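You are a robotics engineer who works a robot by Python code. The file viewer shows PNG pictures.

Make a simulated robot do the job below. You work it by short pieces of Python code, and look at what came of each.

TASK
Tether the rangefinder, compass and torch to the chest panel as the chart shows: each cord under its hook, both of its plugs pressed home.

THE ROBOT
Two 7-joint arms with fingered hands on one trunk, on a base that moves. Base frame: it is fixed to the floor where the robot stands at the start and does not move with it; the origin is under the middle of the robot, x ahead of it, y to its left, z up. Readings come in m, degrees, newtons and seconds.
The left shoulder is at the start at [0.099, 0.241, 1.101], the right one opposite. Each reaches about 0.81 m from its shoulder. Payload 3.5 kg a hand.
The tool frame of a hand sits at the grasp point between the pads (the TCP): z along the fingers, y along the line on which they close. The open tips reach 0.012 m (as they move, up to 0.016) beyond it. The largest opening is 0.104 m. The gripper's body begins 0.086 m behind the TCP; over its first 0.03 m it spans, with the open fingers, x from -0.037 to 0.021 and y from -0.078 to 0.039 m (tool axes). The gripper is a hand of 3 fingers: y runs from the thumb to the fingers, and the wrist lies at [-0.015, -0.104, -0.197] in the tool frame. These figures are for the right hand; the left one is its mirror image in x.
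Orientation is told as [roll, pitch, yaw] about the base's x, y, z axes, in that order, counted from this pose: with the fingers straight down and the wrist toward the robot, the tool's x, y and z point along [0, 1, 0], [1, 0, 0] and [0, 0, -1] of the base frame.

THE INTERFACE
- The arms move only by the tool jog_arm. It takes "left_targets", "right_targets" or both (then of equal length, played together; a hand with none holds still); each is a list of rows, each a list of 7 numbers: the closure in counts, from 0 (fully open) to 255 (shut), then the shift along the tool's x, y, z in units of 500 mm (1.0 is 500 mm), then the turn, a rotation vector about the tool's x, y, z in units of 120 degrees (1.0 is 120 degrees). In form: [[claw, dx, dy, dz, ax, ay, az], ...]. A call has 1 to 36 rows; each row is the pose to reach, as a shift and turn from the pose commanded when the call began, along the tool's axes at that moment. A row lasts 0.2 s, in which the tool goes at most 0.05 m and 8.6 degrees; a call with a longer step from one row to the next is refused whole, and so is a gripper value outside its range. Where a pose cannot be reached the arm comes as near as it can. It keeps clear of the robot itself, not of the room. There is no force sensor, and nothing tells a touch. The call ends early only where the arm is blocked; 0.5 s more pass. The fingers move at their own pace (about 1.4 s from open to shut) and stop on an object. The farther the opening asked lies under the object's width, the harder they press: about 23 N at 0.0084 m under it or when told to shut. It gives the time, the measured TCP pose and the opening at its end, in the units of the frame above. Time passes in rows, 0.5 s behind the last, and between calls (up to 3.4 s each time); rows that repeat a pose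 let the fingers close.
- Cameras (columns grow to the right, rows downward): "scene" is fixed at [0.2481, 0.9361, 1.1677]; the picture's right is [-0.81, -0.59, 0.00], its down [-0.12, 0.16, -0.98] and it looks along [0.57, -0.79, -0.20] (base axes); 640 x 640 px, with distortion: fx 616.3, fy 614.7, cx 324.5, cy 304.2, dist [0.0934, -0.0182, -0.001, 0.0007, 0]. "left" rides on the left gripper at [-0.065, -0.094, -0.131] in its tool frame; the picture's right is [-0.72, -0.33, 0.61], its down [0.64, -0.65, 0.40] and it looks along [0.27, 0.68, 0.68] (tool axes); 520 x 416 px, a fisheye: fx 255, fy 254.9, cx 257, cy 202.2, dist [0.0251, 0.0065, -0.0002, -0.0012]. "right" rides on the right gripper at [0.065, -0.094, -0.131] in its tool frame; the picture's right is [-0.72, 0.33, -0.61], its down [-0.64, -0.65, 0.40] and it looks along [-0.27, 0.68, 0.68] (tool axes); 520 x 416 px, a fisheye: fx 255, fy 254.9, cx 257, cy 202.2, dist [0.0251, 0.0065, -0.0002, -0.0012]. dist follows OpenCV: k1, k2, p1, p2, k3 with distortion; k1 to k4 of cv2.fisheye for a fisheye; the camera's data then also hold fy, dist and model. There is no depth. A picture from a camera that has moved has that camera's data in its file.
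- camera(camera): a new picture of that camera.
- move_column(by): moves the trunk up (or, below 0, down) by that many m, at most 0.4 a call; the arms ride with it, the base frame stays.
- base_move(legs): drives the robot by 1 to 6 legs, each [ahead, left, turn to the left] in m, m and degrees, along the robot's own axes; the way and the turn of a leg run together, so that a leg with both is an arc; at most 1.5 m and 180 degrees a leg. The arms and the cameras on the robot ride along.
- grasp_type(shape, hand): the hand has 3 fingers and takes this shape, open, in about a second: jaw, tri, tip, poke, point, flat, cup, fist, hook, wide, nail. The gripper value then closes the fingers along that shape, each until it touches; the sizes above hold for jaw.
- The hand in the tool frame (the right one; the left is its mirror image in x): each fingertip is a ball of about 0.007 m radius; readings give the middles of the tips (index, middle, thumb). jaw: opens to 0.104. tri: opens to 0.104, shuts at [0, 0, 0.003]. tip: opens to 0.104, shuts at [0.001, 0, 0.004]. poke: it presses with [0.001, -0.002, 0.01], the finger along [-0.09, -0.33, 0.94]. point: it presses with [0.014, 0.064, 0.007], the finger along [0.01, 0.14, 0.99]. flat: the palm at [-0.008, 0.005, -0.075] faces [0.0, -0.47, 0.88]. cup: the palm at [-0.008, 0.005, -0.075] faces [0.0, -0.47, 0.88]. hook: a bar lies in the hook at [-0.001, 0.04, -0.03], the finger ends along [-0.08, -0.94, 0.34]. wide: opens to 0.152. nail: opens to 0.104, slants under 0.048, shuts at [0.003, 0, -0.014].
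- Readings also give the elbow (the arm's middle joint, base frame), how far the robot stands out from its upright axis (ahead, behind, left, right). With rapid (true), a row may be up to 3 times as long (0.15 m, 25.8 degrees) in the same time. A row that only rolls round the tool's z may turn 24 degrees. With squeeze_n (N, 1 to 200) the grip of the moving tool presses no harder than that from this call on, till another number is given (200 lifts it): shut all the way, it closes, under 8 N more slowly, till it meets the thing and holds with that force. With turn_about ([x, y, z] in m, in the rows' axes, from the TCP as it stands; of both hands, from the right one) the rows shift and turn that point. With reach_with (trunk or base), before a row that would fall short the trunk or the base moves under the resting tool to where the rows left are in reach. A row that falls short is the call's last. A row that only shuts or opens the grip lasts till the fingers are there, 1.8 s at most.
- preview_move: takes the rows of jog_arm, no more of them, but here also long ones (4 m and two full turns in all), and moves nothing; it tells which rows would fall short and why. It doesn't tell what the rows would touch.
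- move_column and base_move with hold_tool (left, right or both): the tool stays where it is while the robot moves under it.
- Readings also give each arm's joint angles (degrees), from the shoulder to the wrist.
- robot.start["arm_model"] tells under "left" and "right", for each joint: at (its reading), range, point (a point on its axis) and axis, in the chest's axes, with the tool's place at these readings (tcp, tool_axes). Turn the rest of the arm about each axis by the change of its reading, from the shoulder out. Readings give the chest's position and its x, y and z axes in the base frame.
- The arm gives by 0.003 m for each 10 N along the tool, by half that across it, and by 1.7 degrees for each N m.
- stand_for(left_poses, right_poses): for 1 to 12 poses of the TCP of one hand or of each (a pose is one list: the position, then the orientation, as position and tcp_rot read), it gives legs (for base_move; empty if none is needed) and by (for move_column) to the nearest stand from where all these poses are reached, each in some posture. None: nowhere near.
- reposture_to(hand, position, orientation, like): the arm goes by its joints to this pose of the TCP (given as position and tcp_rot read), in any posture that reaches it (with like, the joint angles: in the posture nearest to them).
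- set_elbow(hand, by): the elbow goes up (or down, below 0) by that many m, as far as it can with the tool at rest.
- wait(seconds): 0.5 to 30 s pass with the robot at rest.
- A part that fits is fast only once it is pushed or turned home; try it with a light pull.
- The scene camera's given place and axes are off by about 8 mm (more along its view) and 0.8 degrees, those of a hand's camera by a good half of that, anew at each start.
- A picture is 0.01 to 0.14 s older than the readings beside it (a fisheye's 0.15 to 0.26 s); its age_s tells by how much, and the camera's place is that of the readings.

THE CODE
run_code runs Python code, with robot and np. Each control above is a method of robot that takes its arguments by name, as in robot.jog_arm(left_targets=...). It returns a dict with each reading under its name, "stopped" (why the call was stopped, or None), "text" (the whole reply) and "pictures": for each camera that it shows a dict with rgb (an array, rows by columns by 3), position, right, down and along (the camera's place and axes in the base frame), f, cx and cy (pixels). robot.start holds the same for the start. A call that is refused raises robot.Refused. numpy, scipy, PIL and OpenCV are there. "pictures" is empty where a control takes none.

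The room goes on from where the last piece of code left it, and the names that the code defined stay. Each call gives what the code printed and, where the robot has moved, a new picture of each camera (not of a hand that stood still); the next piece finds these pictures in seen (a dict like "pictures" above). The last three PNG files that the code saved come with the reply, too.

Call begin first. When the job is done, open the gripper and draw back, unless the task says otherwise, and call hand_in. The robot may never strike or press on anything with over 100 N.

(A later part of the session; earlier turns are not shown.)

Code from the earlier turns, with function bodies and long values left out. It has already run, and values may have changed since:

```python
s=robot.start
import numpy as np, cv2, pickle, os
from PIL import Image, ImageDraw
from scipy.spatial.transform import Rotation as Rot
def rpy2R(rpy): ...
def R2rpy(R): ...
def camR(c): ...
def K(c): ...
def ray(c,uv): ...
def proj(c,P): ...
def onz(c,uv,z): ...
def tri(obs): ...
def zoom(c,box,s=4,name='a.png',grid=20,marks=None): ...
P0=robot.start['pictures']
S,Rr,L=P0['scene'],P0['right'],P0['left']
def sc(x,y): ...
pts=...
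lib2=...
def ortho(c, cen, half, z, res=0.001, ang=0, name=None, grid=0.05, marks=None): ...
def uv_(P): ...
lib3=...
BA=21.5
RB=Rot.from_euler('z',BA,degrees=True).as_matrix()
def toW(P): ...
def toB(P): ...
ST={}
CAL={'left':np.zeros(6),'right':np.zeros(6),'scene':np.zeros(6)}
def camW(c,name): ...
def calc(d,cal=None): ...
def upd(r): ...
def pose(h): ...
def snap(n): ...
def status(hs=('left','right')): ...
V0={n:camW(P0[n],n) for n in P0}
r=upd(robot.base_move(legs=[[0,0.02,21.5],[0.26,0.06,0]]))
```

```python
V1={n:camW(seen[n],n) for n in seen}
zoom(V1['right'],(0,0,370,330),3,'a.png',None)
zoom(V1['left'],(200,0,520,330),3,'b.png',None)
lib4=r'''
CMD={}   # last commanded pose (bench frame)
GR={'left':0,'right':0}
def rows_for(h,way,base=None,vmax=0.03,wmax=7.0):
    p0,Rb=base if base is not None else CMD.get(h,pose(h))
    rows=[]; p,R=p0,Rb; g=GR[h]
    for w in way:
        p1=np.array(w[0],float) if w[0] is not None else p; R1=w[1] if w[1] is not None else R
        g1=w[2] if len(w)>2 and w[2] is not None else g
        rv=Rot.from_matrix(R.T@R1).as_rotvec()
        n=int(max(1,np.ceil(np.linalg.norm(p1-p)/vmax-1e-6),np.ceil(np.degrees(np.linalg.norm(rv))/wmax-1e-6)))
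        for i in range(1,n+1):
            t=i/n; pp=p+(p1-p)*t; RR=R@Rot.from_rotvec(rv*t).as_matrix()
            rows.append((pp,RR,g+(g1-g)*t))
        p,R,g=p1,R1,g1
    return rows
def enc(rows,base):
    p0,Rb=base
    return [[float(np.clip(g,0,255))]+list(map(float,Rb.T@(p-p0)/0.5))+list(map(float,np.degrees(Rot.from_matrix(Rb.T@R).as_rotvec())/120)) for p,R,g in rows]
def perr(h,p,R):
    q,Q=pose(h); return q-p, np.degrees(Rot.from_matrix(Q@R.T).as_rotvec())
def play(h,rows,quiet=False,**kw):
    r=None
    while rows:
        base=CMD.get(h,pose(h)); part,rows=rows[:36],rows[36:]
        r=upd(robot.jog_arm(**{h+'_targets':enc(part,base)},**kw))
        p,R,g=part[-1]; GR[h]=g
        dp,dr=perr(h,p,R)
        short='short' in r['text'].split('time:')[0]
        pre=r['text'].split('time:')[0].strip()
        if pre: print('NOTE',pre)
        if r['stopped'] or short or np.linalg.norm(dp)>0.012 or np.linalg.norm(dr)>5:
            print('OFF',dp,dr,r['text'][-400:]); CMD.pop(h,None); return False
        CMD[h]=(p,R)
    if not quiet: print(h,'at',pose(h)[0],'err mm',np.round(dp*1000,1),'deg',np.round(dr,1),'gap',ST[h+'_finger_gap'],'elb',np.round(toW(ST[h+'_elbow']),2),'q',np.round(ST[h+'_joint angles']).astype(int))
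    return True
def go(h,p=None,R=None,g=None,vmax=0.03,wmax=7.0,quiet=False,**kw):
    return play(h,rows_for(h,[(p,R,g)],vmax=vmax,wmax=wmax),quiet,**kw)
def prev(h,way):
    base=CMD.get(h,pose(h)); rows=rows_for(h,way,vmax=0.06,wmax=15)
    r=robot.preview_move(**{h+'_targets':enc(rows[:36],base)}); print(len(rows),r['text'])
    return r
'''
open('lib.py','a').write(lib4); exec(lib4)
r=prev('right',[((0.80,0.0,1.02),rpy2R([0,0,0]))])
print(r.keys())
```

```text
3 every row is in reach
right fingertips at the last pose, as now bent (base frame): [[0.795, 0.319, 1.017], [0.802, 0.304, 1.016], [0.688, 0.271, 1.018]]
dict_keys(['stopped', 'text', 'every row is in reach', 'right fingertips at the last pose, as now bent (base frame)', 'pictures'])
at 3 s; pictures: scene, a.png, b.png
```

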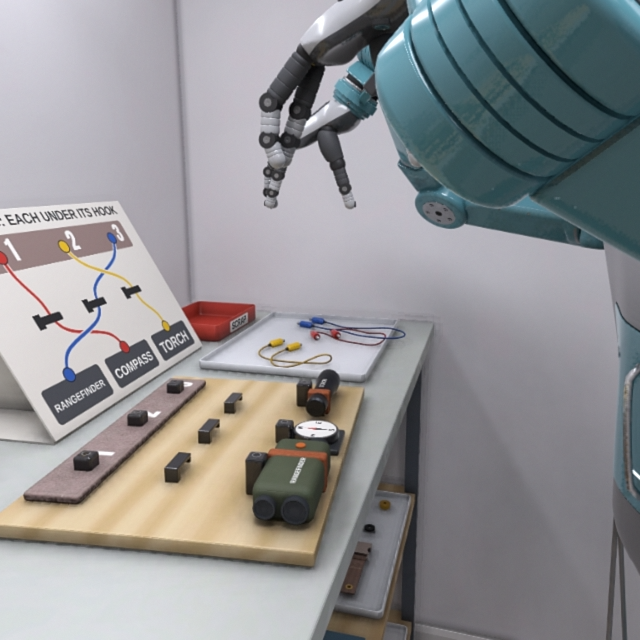

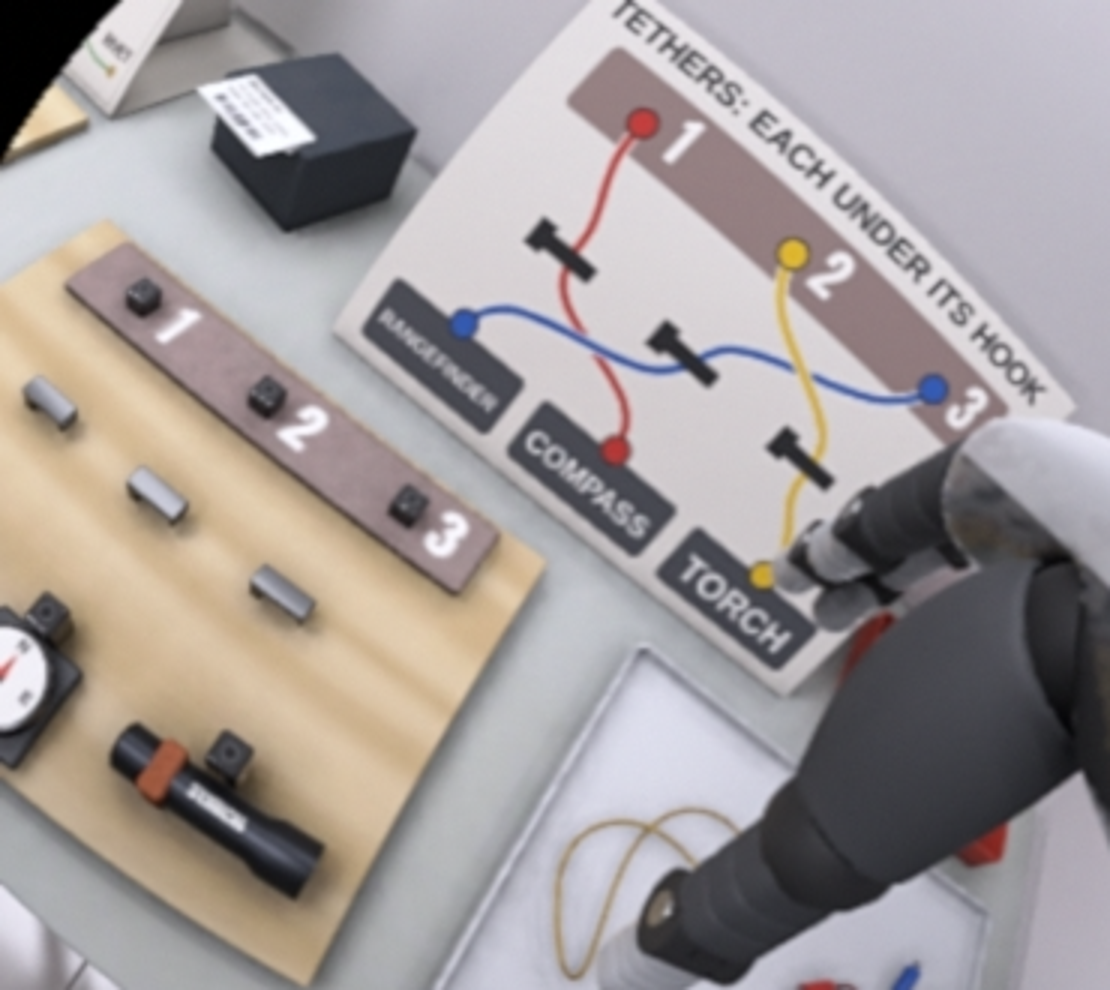

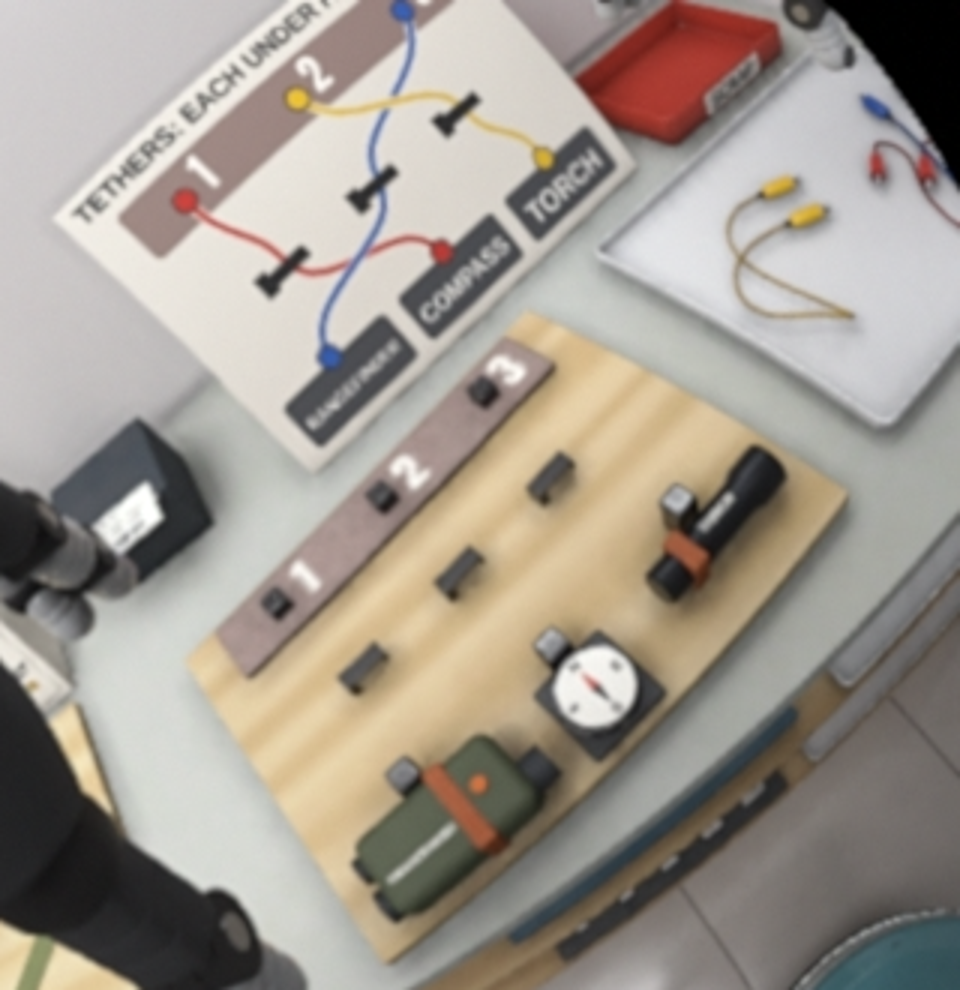

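```python
VIEWS=[V0['right'],V0['left'],V1['right'],V1['left'],V0['scene']]
def keep(n):
    c=snap(n); VIEWS.append(c); return c
for p,rpy in [((0.86,-0.02,1.03),(0,-20,0)),((0.86,0.02,1.0),(0,-35,10))]:
    prev('right',[(p,rpy2R(rpy))])
go('right',(0.86,-0.02,1.03),rpy2R((0,-20,0)))
c=keep('right'); zoom(c,(0,0,520,416),2,'a.png',None)
```

```text
2 every row is in reach
right fingertips at the last pose, as now bent (base frame): [[0.856, 0.322, 1.047], [0.863, 0.307, 1.047], [0.756, 0.276, 1.008]]
3 every row is in reach
right fingertips at the last pose, as now bent (base frame): [[0.831, 0.364, 1.031], [0.841, 0.35, 1.031], [0.752, 0.309, 0.965]]
right at [ 0.8607 -0.0169  1.0319] err mm [0.7 3.1 1.9] deg [0.1 0.1 0.3] gap 0.1033 elb [ 0.64 -0.29  1.08] q [ 96  29 -66 113  36 -96  68]
at 5 s; pictures: scene, right, a.png
```

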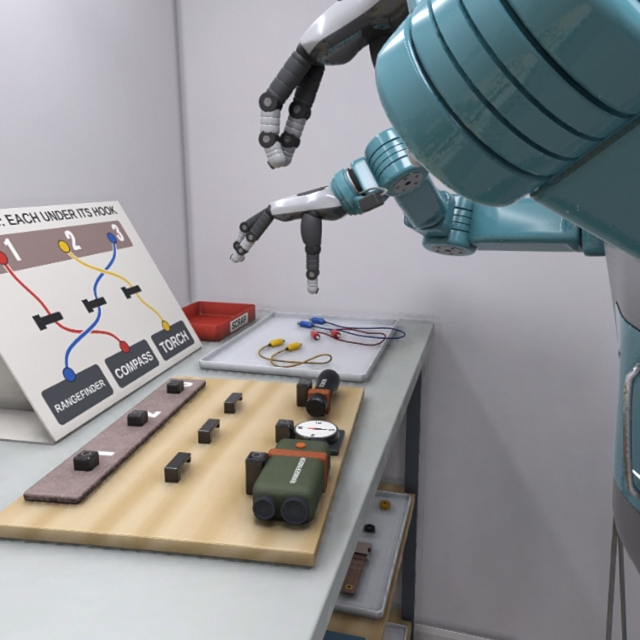

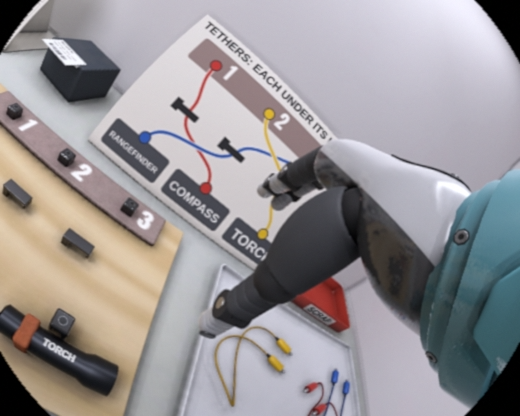

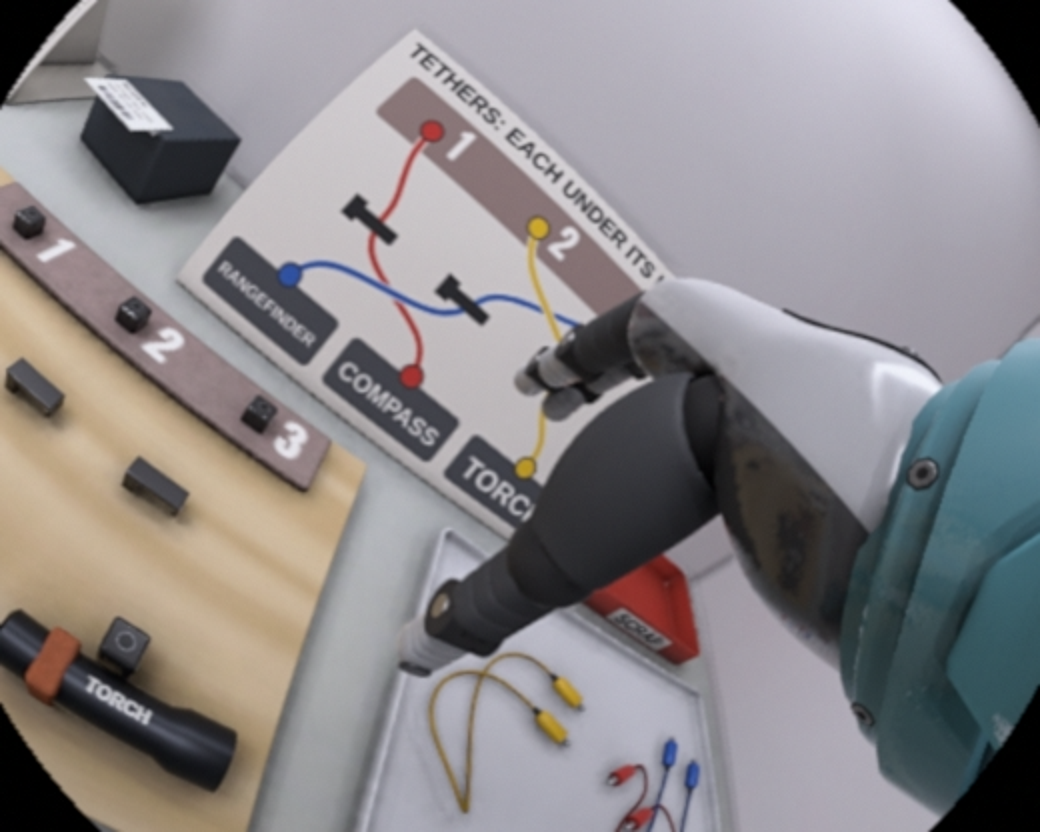

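```python
for p,rpy in [((0.86,0.03,1.0),(0,-10,0)),((0.82,0.03,0.99),(0,-10,0)),((0.92,0.0,0.98),(0,0,0)),((0.90,0.06,0.98),(0,-10,-15)),((0.84,0.1,1.0),(0,-10,-15))]:
    go('right',p,rpy2R(rpy)); c=keep('right')
ims=[Image.fromarray(c['rgb']) for c in VIEWS[-6:]]
def sheet(ims,nc,name,s=1):
    w,h=ims[0].size; nr=(len(ims)+nc-1)//nc; o=Image.new('RGB',(w*nc,h*nr))
    for i,m in enumerate(ims): o.paste(m,((i%nc)*w,(i//nc)*h))
    if s!=1: o=o.resize((int(o.width*s),int(o.height*s)),Image.BICUBIC)
    o.save(name)
sheet(ims,3,'a.png')
status()
```

```text
right at [0.8616 0.0304 1.0017] err mm [1.6 0.4 1.7] deg [-0.1 -0.1  0.2] gap 0.1033 elb [ 0.65 -0.24  1.08] q [ 96  19 -68 101  41 -97  68]
right at [0.8191 0.0302 0.9899] err mm [-0.9  0.2 -0.1] deg [-0.  -0.2  0. ] gap 0.1033 elb [ 0.65 -0.25  1.07] q [  94   21  -68  112   40 -103   74]
right at [ 0.9201 -0.0015  0.9821] err mm [ 0.1 -1.5  2.1] deg [ 0.2 -0.1 -0.1] gap 0.104 elb [ 0.66 -0.23  1.08] q [ 97  17 -66  79  49 -90  53]
right at [0.9005 0.0585 0.9803] err mm [ 0.5 -1.5  0.3] deg [ 0.2 -0.3 -0.2] gap 0.104 elb [ 0.66 -0.17  1.08] q [  98    7  -72   82   34 -100   78]
right at [0.8419 0.0971 1.0007] err mm [ 1.9 -2.9  0.7] deg [ 0.1 -0.2 -0.2] gap 0.104 elb [ 0.66 -0.15  1.12] q [ 105    3  -79   90   44 -107   90]
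left [0.6907 0.2753 1.1839] rpy [0. 0. 0.] gap 0.1038 jaw elb [0.566 0.512 1.213] q [128.1, 44.8, -57.6, 115.0, 92.5, -115.3, 68.4]
right [0.8419 0.0971 1.0007] rpy [  0.2 -10.2 -15.2] gap 0.104 jaw elb [ 0.661 -0.155  1.119] q [105.3, 3.4, -78.6, 90.0, 44.1, -106.6, 89.8]
t 10.3 base [0.2613 0.0786] -0.2 chest [0.34   0.0784 1.1049] travel [-0.2, 0.554]
at 10 s; pictures: scene, right, a.png
```

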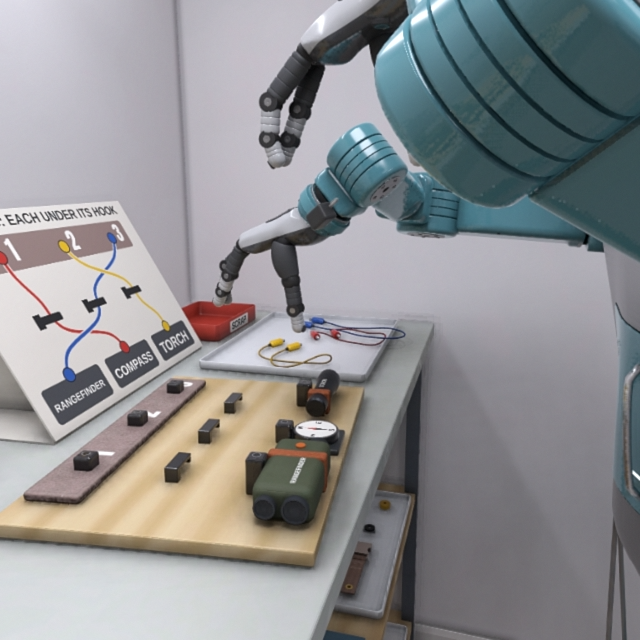

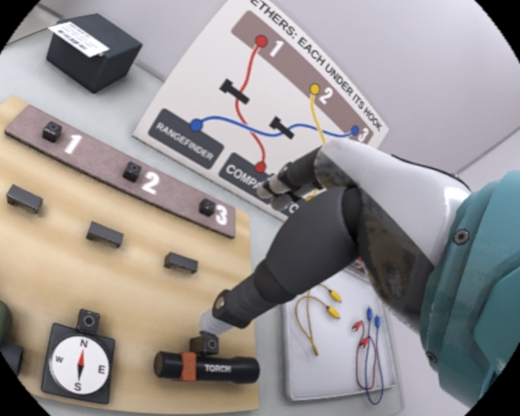

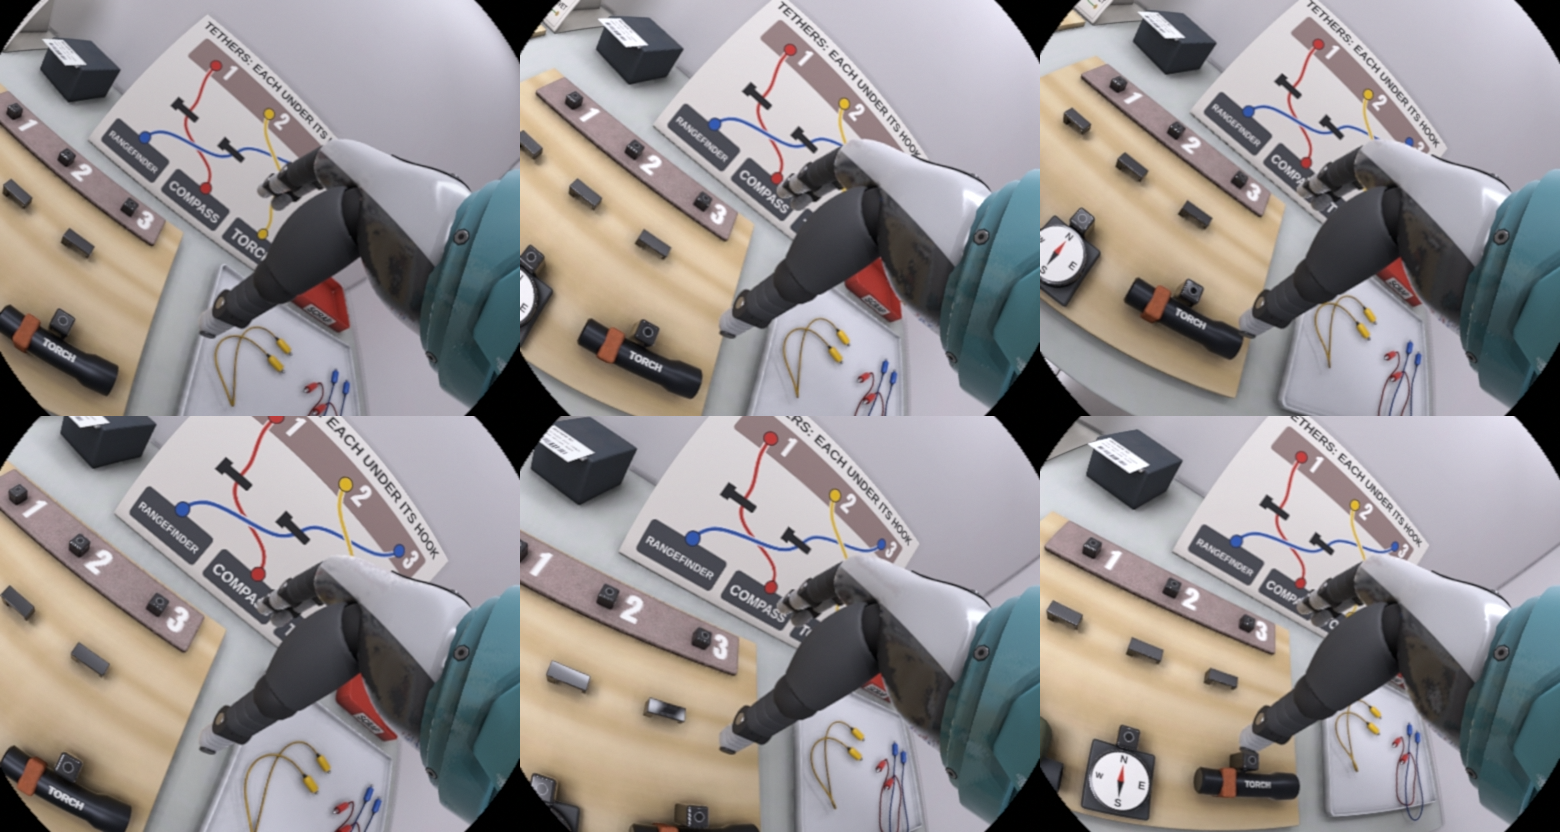

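```python
def wait(t=0.5): return upd(robot.wait(seconds=t))
for i in range(3):
    wait(1.0); print(pose('right')[0],np.round(R2rpy(pose('right')[1]),2),ST['right_joint angles'],toW(ST['chest position']))
p=np.array((0.84,0.1,1.0))
for d in [(0,0,0),(0,0,0),(0.002,0,0),(0,0,0),(0,0.002,0),(0,0,0),(0,0,0.002),(0,0,0),(0,0,0.02),(0,0,0),(0,0.02,0),(0,0,0)]:
    go('right',p+d); 
wait(1.0); print(pose('right')[0])
```

```text
[0.8421 0.0974 1.0007] [  0.2 -10.1 -15.1] [105.2, 3.4, -78.5, 89.9, 44.1, -106.5, 89.7] [0.3399 0.0785 1.1049]
[0.842  0.0973 1.0007] [  0.2 -10.1 -15.1] [105.2, 3.4, -78.5, 89.9, 44.1, -106.5, 89.7] [0.3399 0.0785 1.1049]
[0.842  0.0973 1.0007] [  0.2 -10.1 -15.1] [105.2, 3.4, -78.5, 89.9, 44.1, -106.5, 89.7] [0.3399 0.0785 1.1049]
right at [0.842  0.0973 1.0007] err mm [ 2.  -2.7  0.7] deg [ 0.2 -0.1 -0.1] gap 0.104 elb [ 0.66 -0.15  1.12] q [ 105    3  -78   90   44 -106   90]
right at [0.842  0.0973 1.0007] err mm [ 2.  -2.7  0.7] deg [ 0.2 -0.1 -0.1] gap 0.104 elb [ 0.66 -0.15  1.12] q [ 105    3  -78   90   44 -106   90]
right at [0.8434 0.098  1.001 ] err mm [ 1.4 -2.   1. ] deg [ 0.3 -0.2 -0. ] gap 0.104 elb [ 0.66 -0.15  1.12] q [ 106    3  -80   90   45 -105   90]
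right at [0.8415 0.0982 1.0001] err mm [ 1.5 -1.8  0.1] deg [ 0.2 -0.1 -0.2] gap 0.104 elb [ 0.66 -0.15  1.13] q [ 108    4  -81   90   47 -105   92]
right at [0.8403 0.1021 0.9994] err mm [ 0.3  0.1 -0.6] deg [ 0.1  0.1 -0.1] gap 0.104 elb [ 0.66 -0.15  1.13] q [ 109    3  -83   90   49 -104   93]
right at [0.84   0.1005 0.9996] err mm [-0.   0.5 -0.4] deg [ 0.1  0.1 -0.1] gap 0.104 elb [ 0.66 -0.15  1.14] q [ 110    4  -84   90   50 -103   94]
right at [0.8403 0.0999 1.0035] err mm [ 0.3 -0.1  1.5] deg [ 0.1  0.1 -0.1] gap 0.104 elb [ 0.66 -0.15  1.15] q [ 110    4  -84   90   50 -103   94]
right at [0.8396 0.1003 1.001 ] err mm [-0.4  0.3  1. ] deg [ 0.1  0.1 -0.1] gap 0.104 elb [ 0.66 -0.16  1.14] q [ 110    4  -84   90   50 -103   94]
right at [0.8391 0.0994 1.0212] err mm [-0.9 -0.6  1.2] deg [ 0.1  0.1 -0.1] gap 0.104 elb [ 0.66 -0.15  1.16] q [ 114    4  -84   89   54 -102   93]
right at [0.8423 0.1001 0.9995] err mm [ 2.3  0.1 -0.5] deg [ 0.1  0.1 -0.1] gap 0.104 elb [ 0.66 -0.15  1.15] q [ 112    4  -86   90   52 -101   95]
right at [0.8405 0.1192 0.9985] err mm [ 0.5 -0.8 -1.5] deg [ 0.2 -0.1 -0.3] gap 0.104 elb [ 0.66 -0.14  1.15] q [ 111    0  -86   86   51 -102   94]
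right at [0.8423 0.0991 1.0006] err mm [ 2.3 -0.9  0.6] deg [ 0.3 -0.1 -0. ] gap 0.104 elb [ 0.66 -0.16  1.15] q [ 112    4  -86   90   52 -101   95]
[0.8424 0.0992 1.0008]
at 22 s; pictures: scene
```

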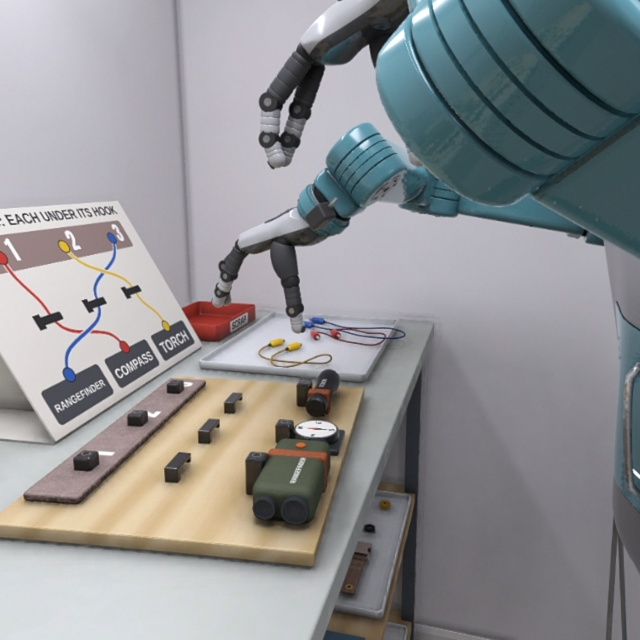

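```python
n0=len(VIEWS)
c=keep('right')
for p,rpy in [((0.86,-0.1,1.02),(0,0,0)),((0.88,-0.2,0.98),(0,0,0)),((0.86,-0.27,0.97),(0,10,-10))]:
    go('right',p,rpy2R(rpy)); c=keep('right')
for p,rpy in [((0.82,0.30,1.08),(0,-10,0)),((0.84,0.34,1.0),(0,-10,0)),((0.90,0.30,0.99),(0,-5,0)),((0.86,0.22,1.0),(0,-5,10))]:
    go('left',p,rpy2R(rpy)); c=keep('left')
sheet([Image.fromarray(c['rgb']) for c in VIEWS[n0+1:]],3,'a.png')
status()
```

```text
right at [ 0.8585 -0.101   1.0205] err mm [-1.5 -1.   0.5] deg [-0.  -0.  -0.1] gap 0.104 elb [ 0.6  -0.34  1.14] q [111  41 -79 101  67 -86  59]
right at [ 0.8822 -0.1993  0.9824] err mm [2.2 0.7 2.4] deg [ 0.1 -0.  -0.1] gap 0.104 elb [ 0.57 -0.38  1.11] q [104  52 -78  97  67 -77  45]
right at [ 0.8603 -0.2704  0.9717] err mm [ 0.3 -0.4  1.7] deg [-0.1  0.1  0. ] gap 0.104 elb [ 0.55 -0.4   1.12] q [106  56 -79  90  74 -84  42]
left at [0.8205 0.3004 1.0822] err mm [0.5 0.4 2.2] deg [ 0.2  0.3 -0.1] gap 0.1038 elb [0.56 0.54 1.16] q [119  53 -77 115  68 -86  60]
left at [0.8414 0.3392 1.0015] err mm [ 1.4 -0.8  1.5] deg [ 0.2  0.2 -0.2] gap 0.1038 elb [0.53 0.57 1.12] q [108  61 -80 117  59 -75  58]
left at [0.8984 0.3001 0.9894] err mm [-1.6  0.1 -0.6] deg [ 0.   0.  -0.1] gap 0.1038 elb [0.59 0.52 1.13] q [106  46 -81  98  61 -75  54]
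left at [0.8608 0.2208 0.9992] err mm [ 0.8  0.8 -0.8] deg [-0.1 -0.2  0.1] gap 0.1038 elb [0.62 0.47 1.14] q [111  34 -84 105  58 -91  78]
left [0.8608 0.2208 0.9992] rpy [-0.1 -5.2 10.1] gap 0.1038 jaw elb [0.623 0.466 1.135] q [110.6, 34.5, -83.5, 104.6, 57.5, -90.7, 77.6]
right [ 0.8603 -0.2705  0.9716] rpy [ -0.2  10.1 -10. ] gap 0.104 jaw elb [ 0.553 -0.396  1.115] q [106.4, 56.3, -79.2, 89.6, 73.4, -84.0, 42.4]
t 31.3 base [0.2613 0.0786] -0.2 chest [0.3402 0.0773 1.1047] travel [-0.2, 0.554]
at 31 s; pictures: scene, right, left, a.png
```

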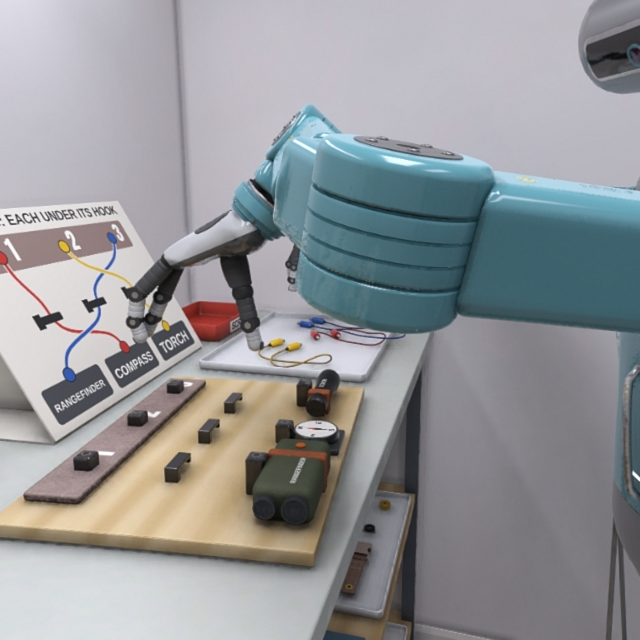

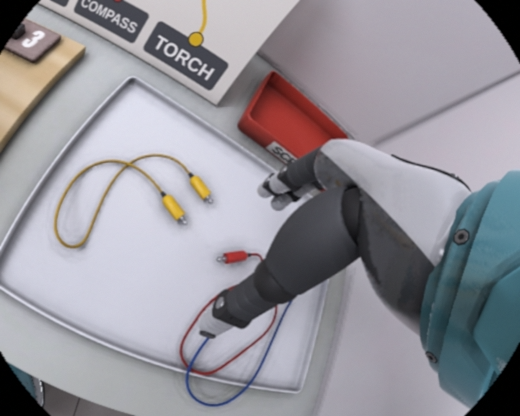

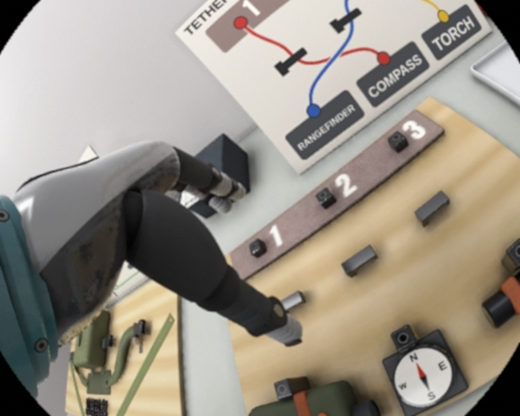

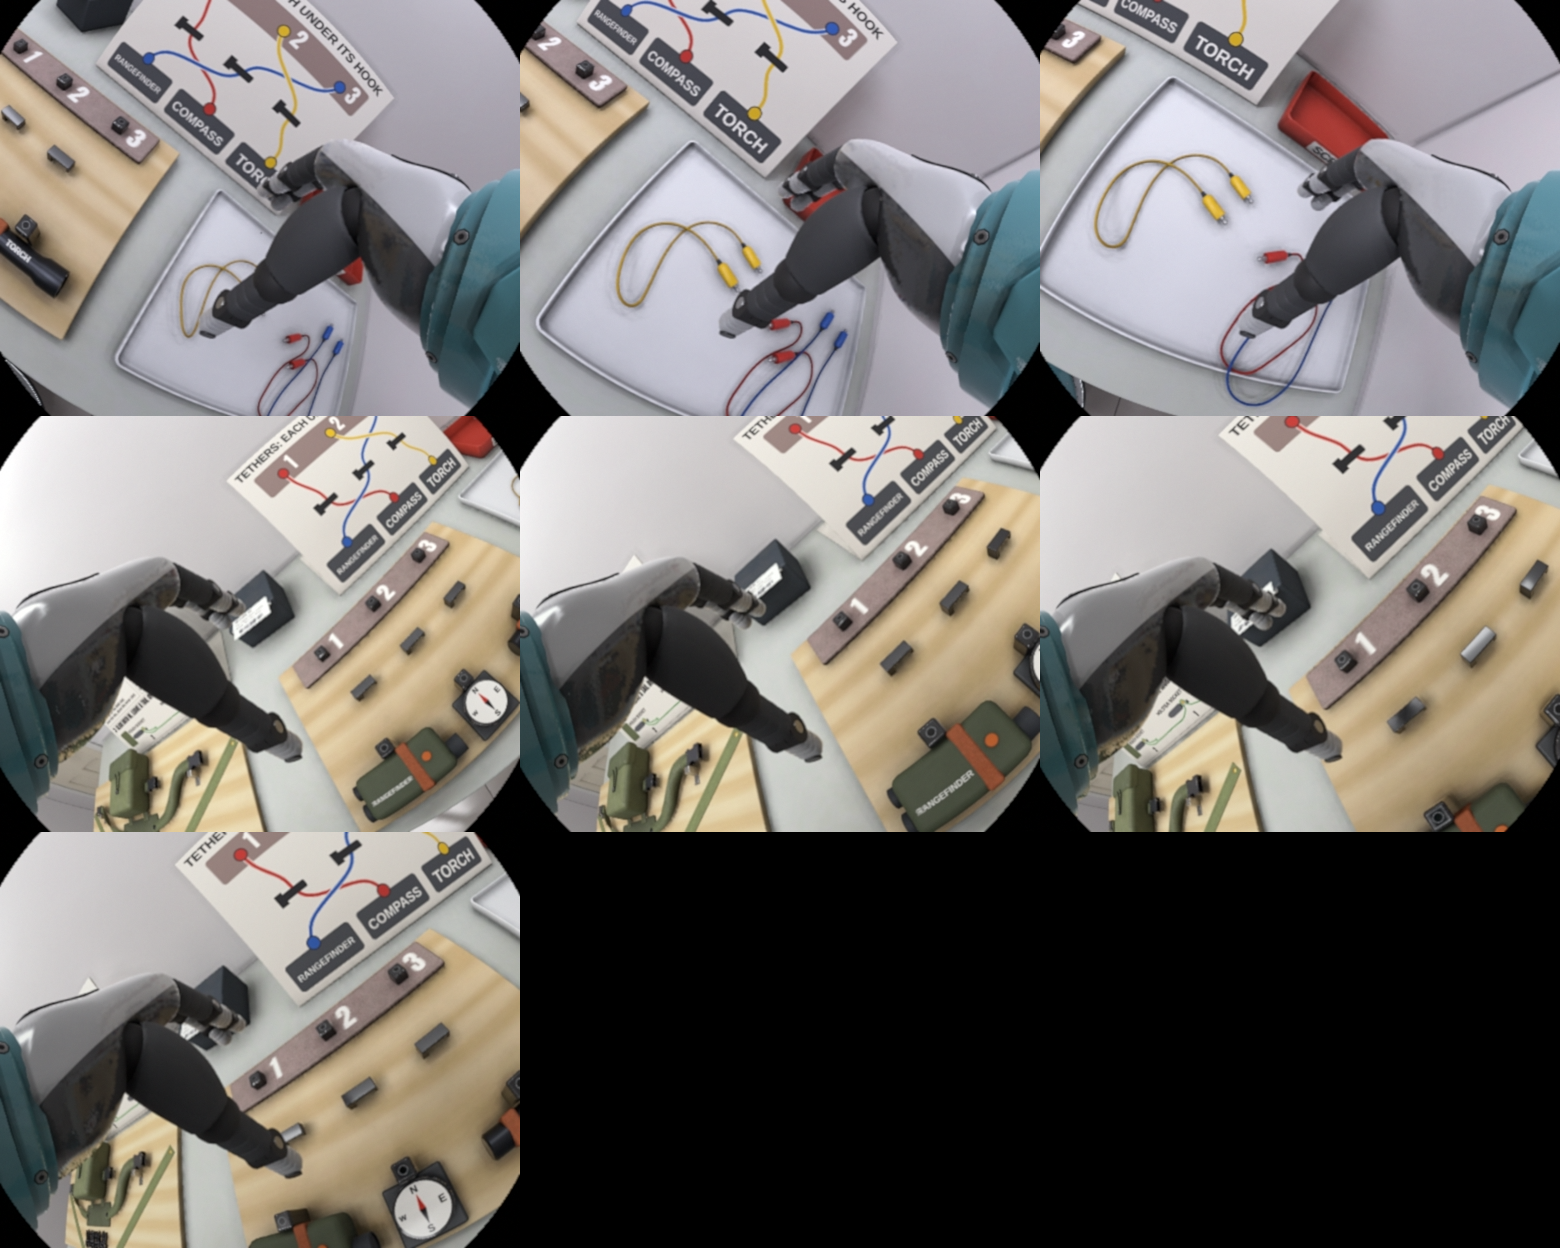

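```python
for i,c in enumerate(VIEWS): print(i,c['name'],c['position'])
zoom(VIEWS[14],(140,150,270,280),8,'a.png',10)
zoom(VIEWS[4],(60,370,340,500),5,'b.png',20)
ortho(VIEWS[10],(0.86,0.17),(0.17,0.24),0.88,0.0004,0,'c.png',0.05)
```

```text
0 right [ 0.4084 -0.2419  1.2586]
1 left [ 0.361  -0.0002  1.315 ]
2 right [0.7279 0.0025 1.2589]
3 left [0.5956 0.2092 1.3139]
4 scene [0.5739 0.78   1.1677]
5 right [0.727  0.0465 1.1235]
6 right [0.7454 0.0964 1.1138]
7 right [0.7045 0.0951 1.102 ]
8 right [0.8243 0.0614 1.1124]
9 right [0.8057 0.1519 1.0922]
10 right [0.7464 0.1894 1.1137]
11 right [0.7473 0.1925 1.1134]
12 right [ 0.7637 -0.036   1.1508]
13 right [ 0.7873 -0.1346  1.1141]
14 right [ 0.804  -0.1941  1.117 ]
15 left [0.7047 0.2339 1.1944]
16 left [0.7261 0.2742 1.1141]
17 left [0.7943 0.2348 1.1129]
18 left [0.7675 0.1393 1.1216]
at 31 s; pictures: a.png, b.png, c.png
```

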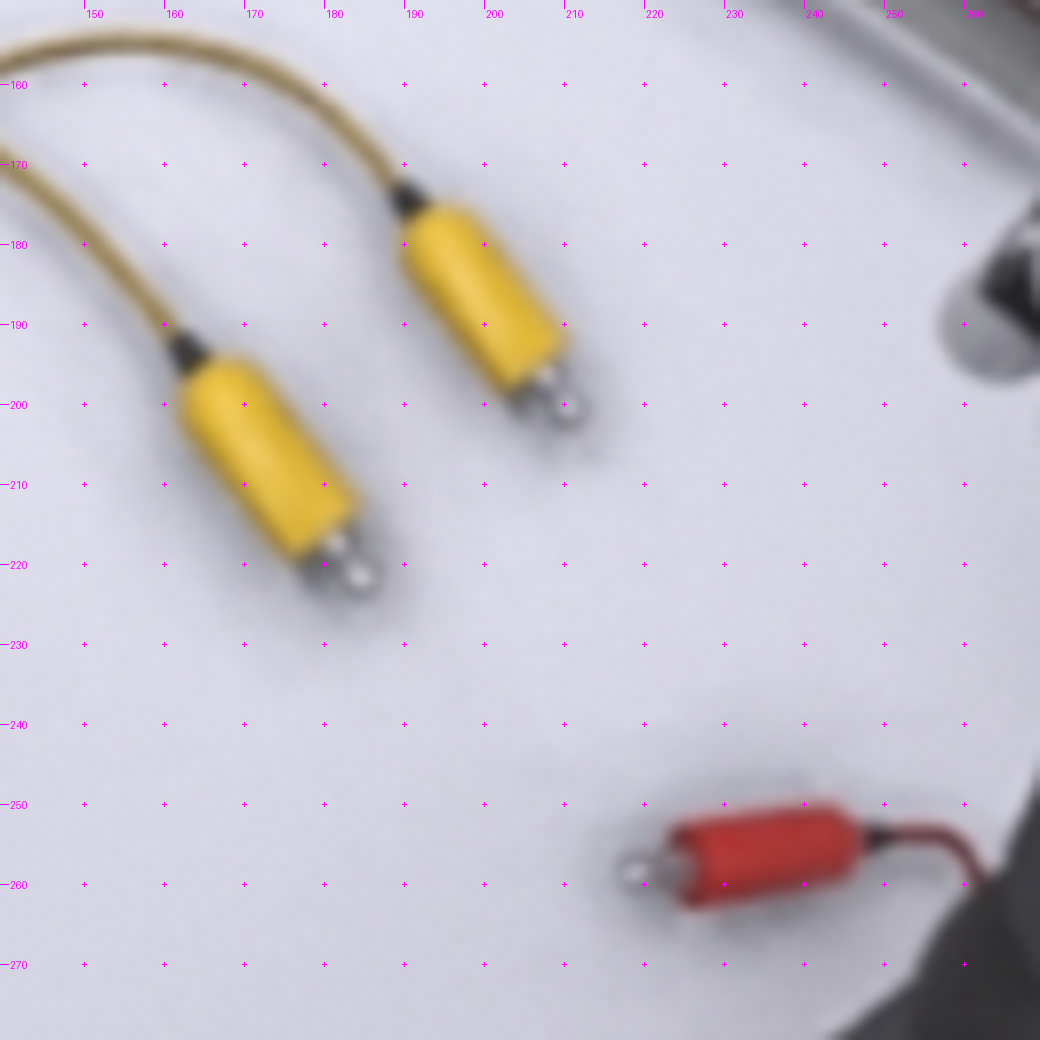

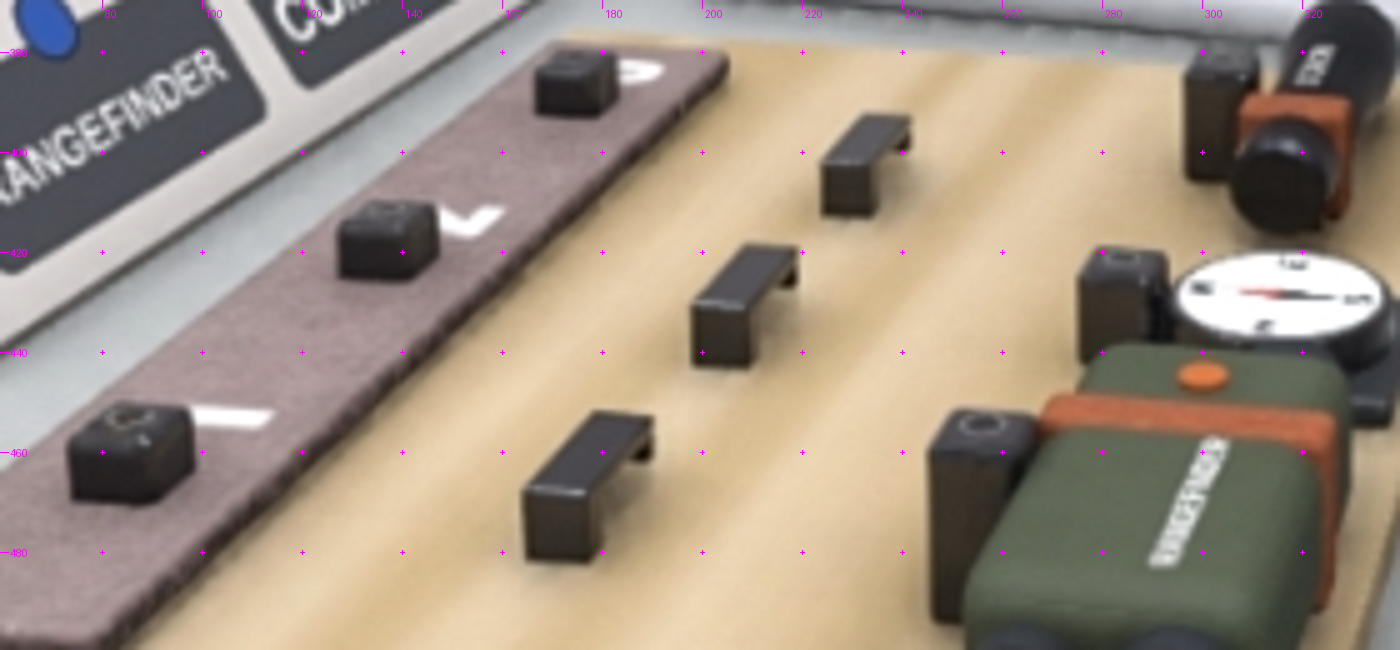

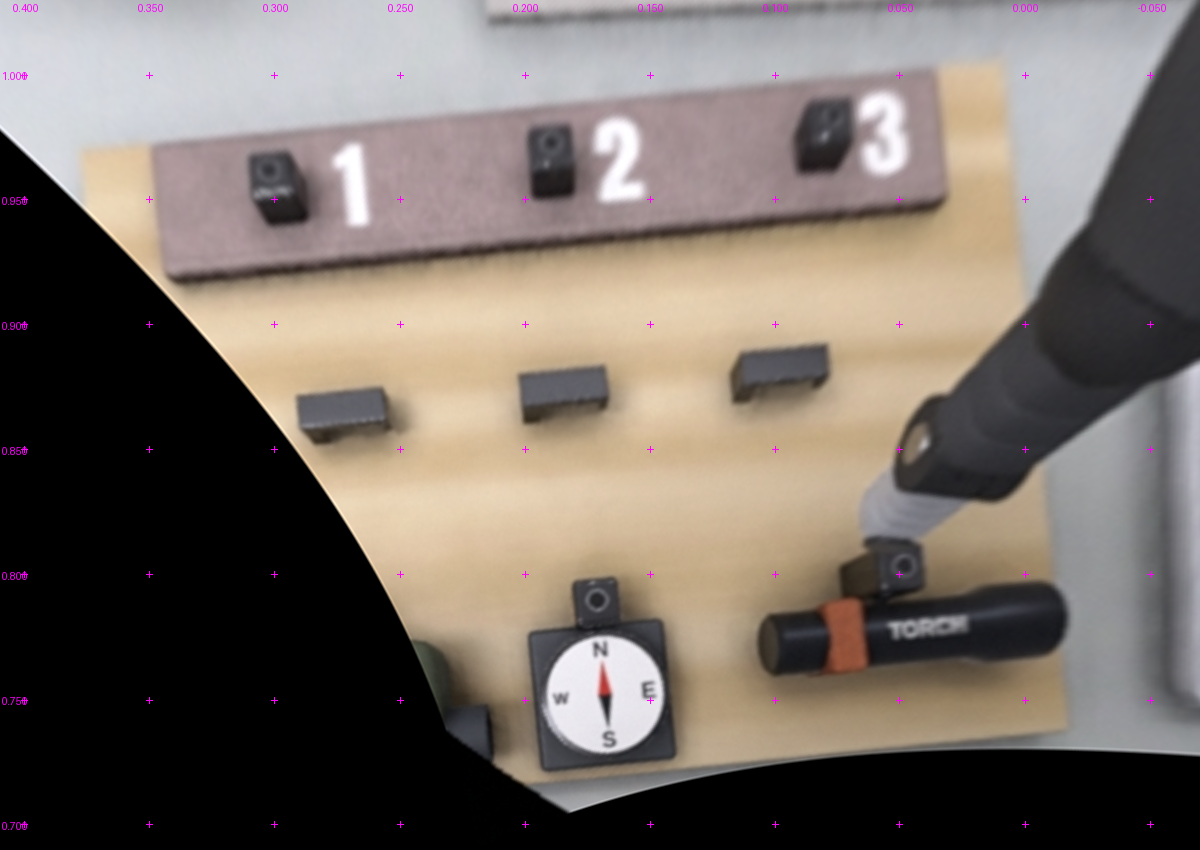

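```python
n0=len(VIEWS)
for p,rpy in [((0.84,0.26,1.02),(20,-10,20)),((0.84,0.24,1.02),(-30,-10,0)),((0.80,0.26,1.02),(-20,-20,-35)),((0.84,0.28,1.0),(0,10,-20)),((0.84,0.26,1.02),(0,15,25)),((0.78,0.36,1.08),(0,-20,-10))]:
    if not go('left',p,rpy2R(rpy)): break
    c=keep('left')
sheet([Image.fromarray(c['rgb']) for c in VIEWS[n0:]],3,'a.png')
n0=len(VIEWS)
for p,rpy in [((0.84,-0.1,1.03),(0,-10,20)),((0.84,0.05,1.02),(30,-10,0)),((0.82,0.05,1.02),(20,-20,40)),((0.86,0.08,1.0),(0,10,20)),((0.86,0.08,1.02),(-20,-10,-20)),((0.86,0.06,1.02),(0,10,-20)),((0.84,-0.02,1.04),(0,-10,0))]:
    if not go('right',p,rpy2R(rpy)): break
    c=keep('right')
sheet([Image.fromarray(c['rgb']) for c in VIEWS[n0:]],3,'b.png')
```

```text
left at [0.8399 0.2614 1.0177] err mm [-0.1  1.4 -2.3] deg [0.2 0.2 0.1] gap 0.1038 elb [0.63 0.43 1.19] q [ 121   26  -97  102   59 -108   82]
left at [0.8406 0.2381 1.0187] err mm [ 0.6 -1.9 -1.3] deg [-0.1  0.3 -0.1] gap 0.1038 elb [0.53 0.56 1.12] q [107  60 -83 116  68 -51  73]
left at [0.8013 0.2584 1.0178] err mm [ 1.3 -1.6 -2.2] deg [-0.2  0.2 -0.1] gap 0.1038 elb [0.5  0.59 1.1 ] q [100  68 -78 112 106 -41   8]
left at [0.8369 0.2794 0.9996] err mm [-3.1 -0.6 -0.4] deg [0.2 0.2 0.2] gap 0.1038 elb [0.59 0.51 1.16] q [118  45 -90  96  88 -77  32]
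left at [0.8393 0.2592 1.0196] err mm [-0.7 -0.8 -0.4] deg [-0.1  0.2  0.1] gap 0.1038 elb [0.61 0.46 1.19] q [124  34 -95  89  86 -93  78]
left at [0.7808 0.3615 1.0786] err mm [ 0.8  1.5 -1.4] deg [-0. -0. -0.] gap 0.1038 elb [0.45 0.61 1.14] q [126  77 -87 129  70 -66  48]
right at [ 0.8388 -0.1006  1.0317] err mm [-1.2 -0.6  1.7] deg [-0.1 -0.  -0.1] gap 0.104 elb [ 0.57 -0.38  1.13] q [107  52 -74 112  68 -71  43]
right at [0.8388 0.0478 1.0209] err mm [-1.2 -2.2  0.9] deg [ 0.2 -0.1 -0.3] gap 0.104 elb [ 0.62 -0.32  1.09] q [ 98  36 -73 113  51 -67  88]
right at [0.8187 0.0508 1.0222] err mm [-1.3  0.8  2.2] deg [ 0.2  0.  -0. ] gap 0.104 elb [ 0.6  -0.35  1.09] q [ 98  42 -74 106  84 -44  29]
right at [0.8617 0.0786 1.0004] err mm [ 1.7 -1.4  0.4] deg [0.  0.2 0.1] gap 0.104 elb [ 0.65 -0.19  1.16] q [114  11 -85  73  80 -80  44]
right at [0.8598 0.0797 1.0217] err mm [-0.2 -0.3  1.7] deg [ 0.1 -0.3 -0.1] gap 0.104 elb [ 0.64 -0.08  1.19] q [ 120  -10  -98   64   62 -106   81]
right at [0.8609 0.0597 1.0212] err mm [ 0.9 -0.3  1.2] deg [ 0.1 -0.   0.1] gap 0.104 elb [ 0.65 -0.17  1.17] q [115   6 -83  71  72 -99  81]
right at [ 0.8401 -0.0201  1.0399] err mm [ 0.1 -0.1 -0.1] deg [ 0.1 -0.1 -0.3] gap 0.104 elb [ 0.62 -0.3   1.17] q [117  32 -85 109  60 -87  77]
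at 55 s; pictures: scene, right, left, a.png, b.png
```

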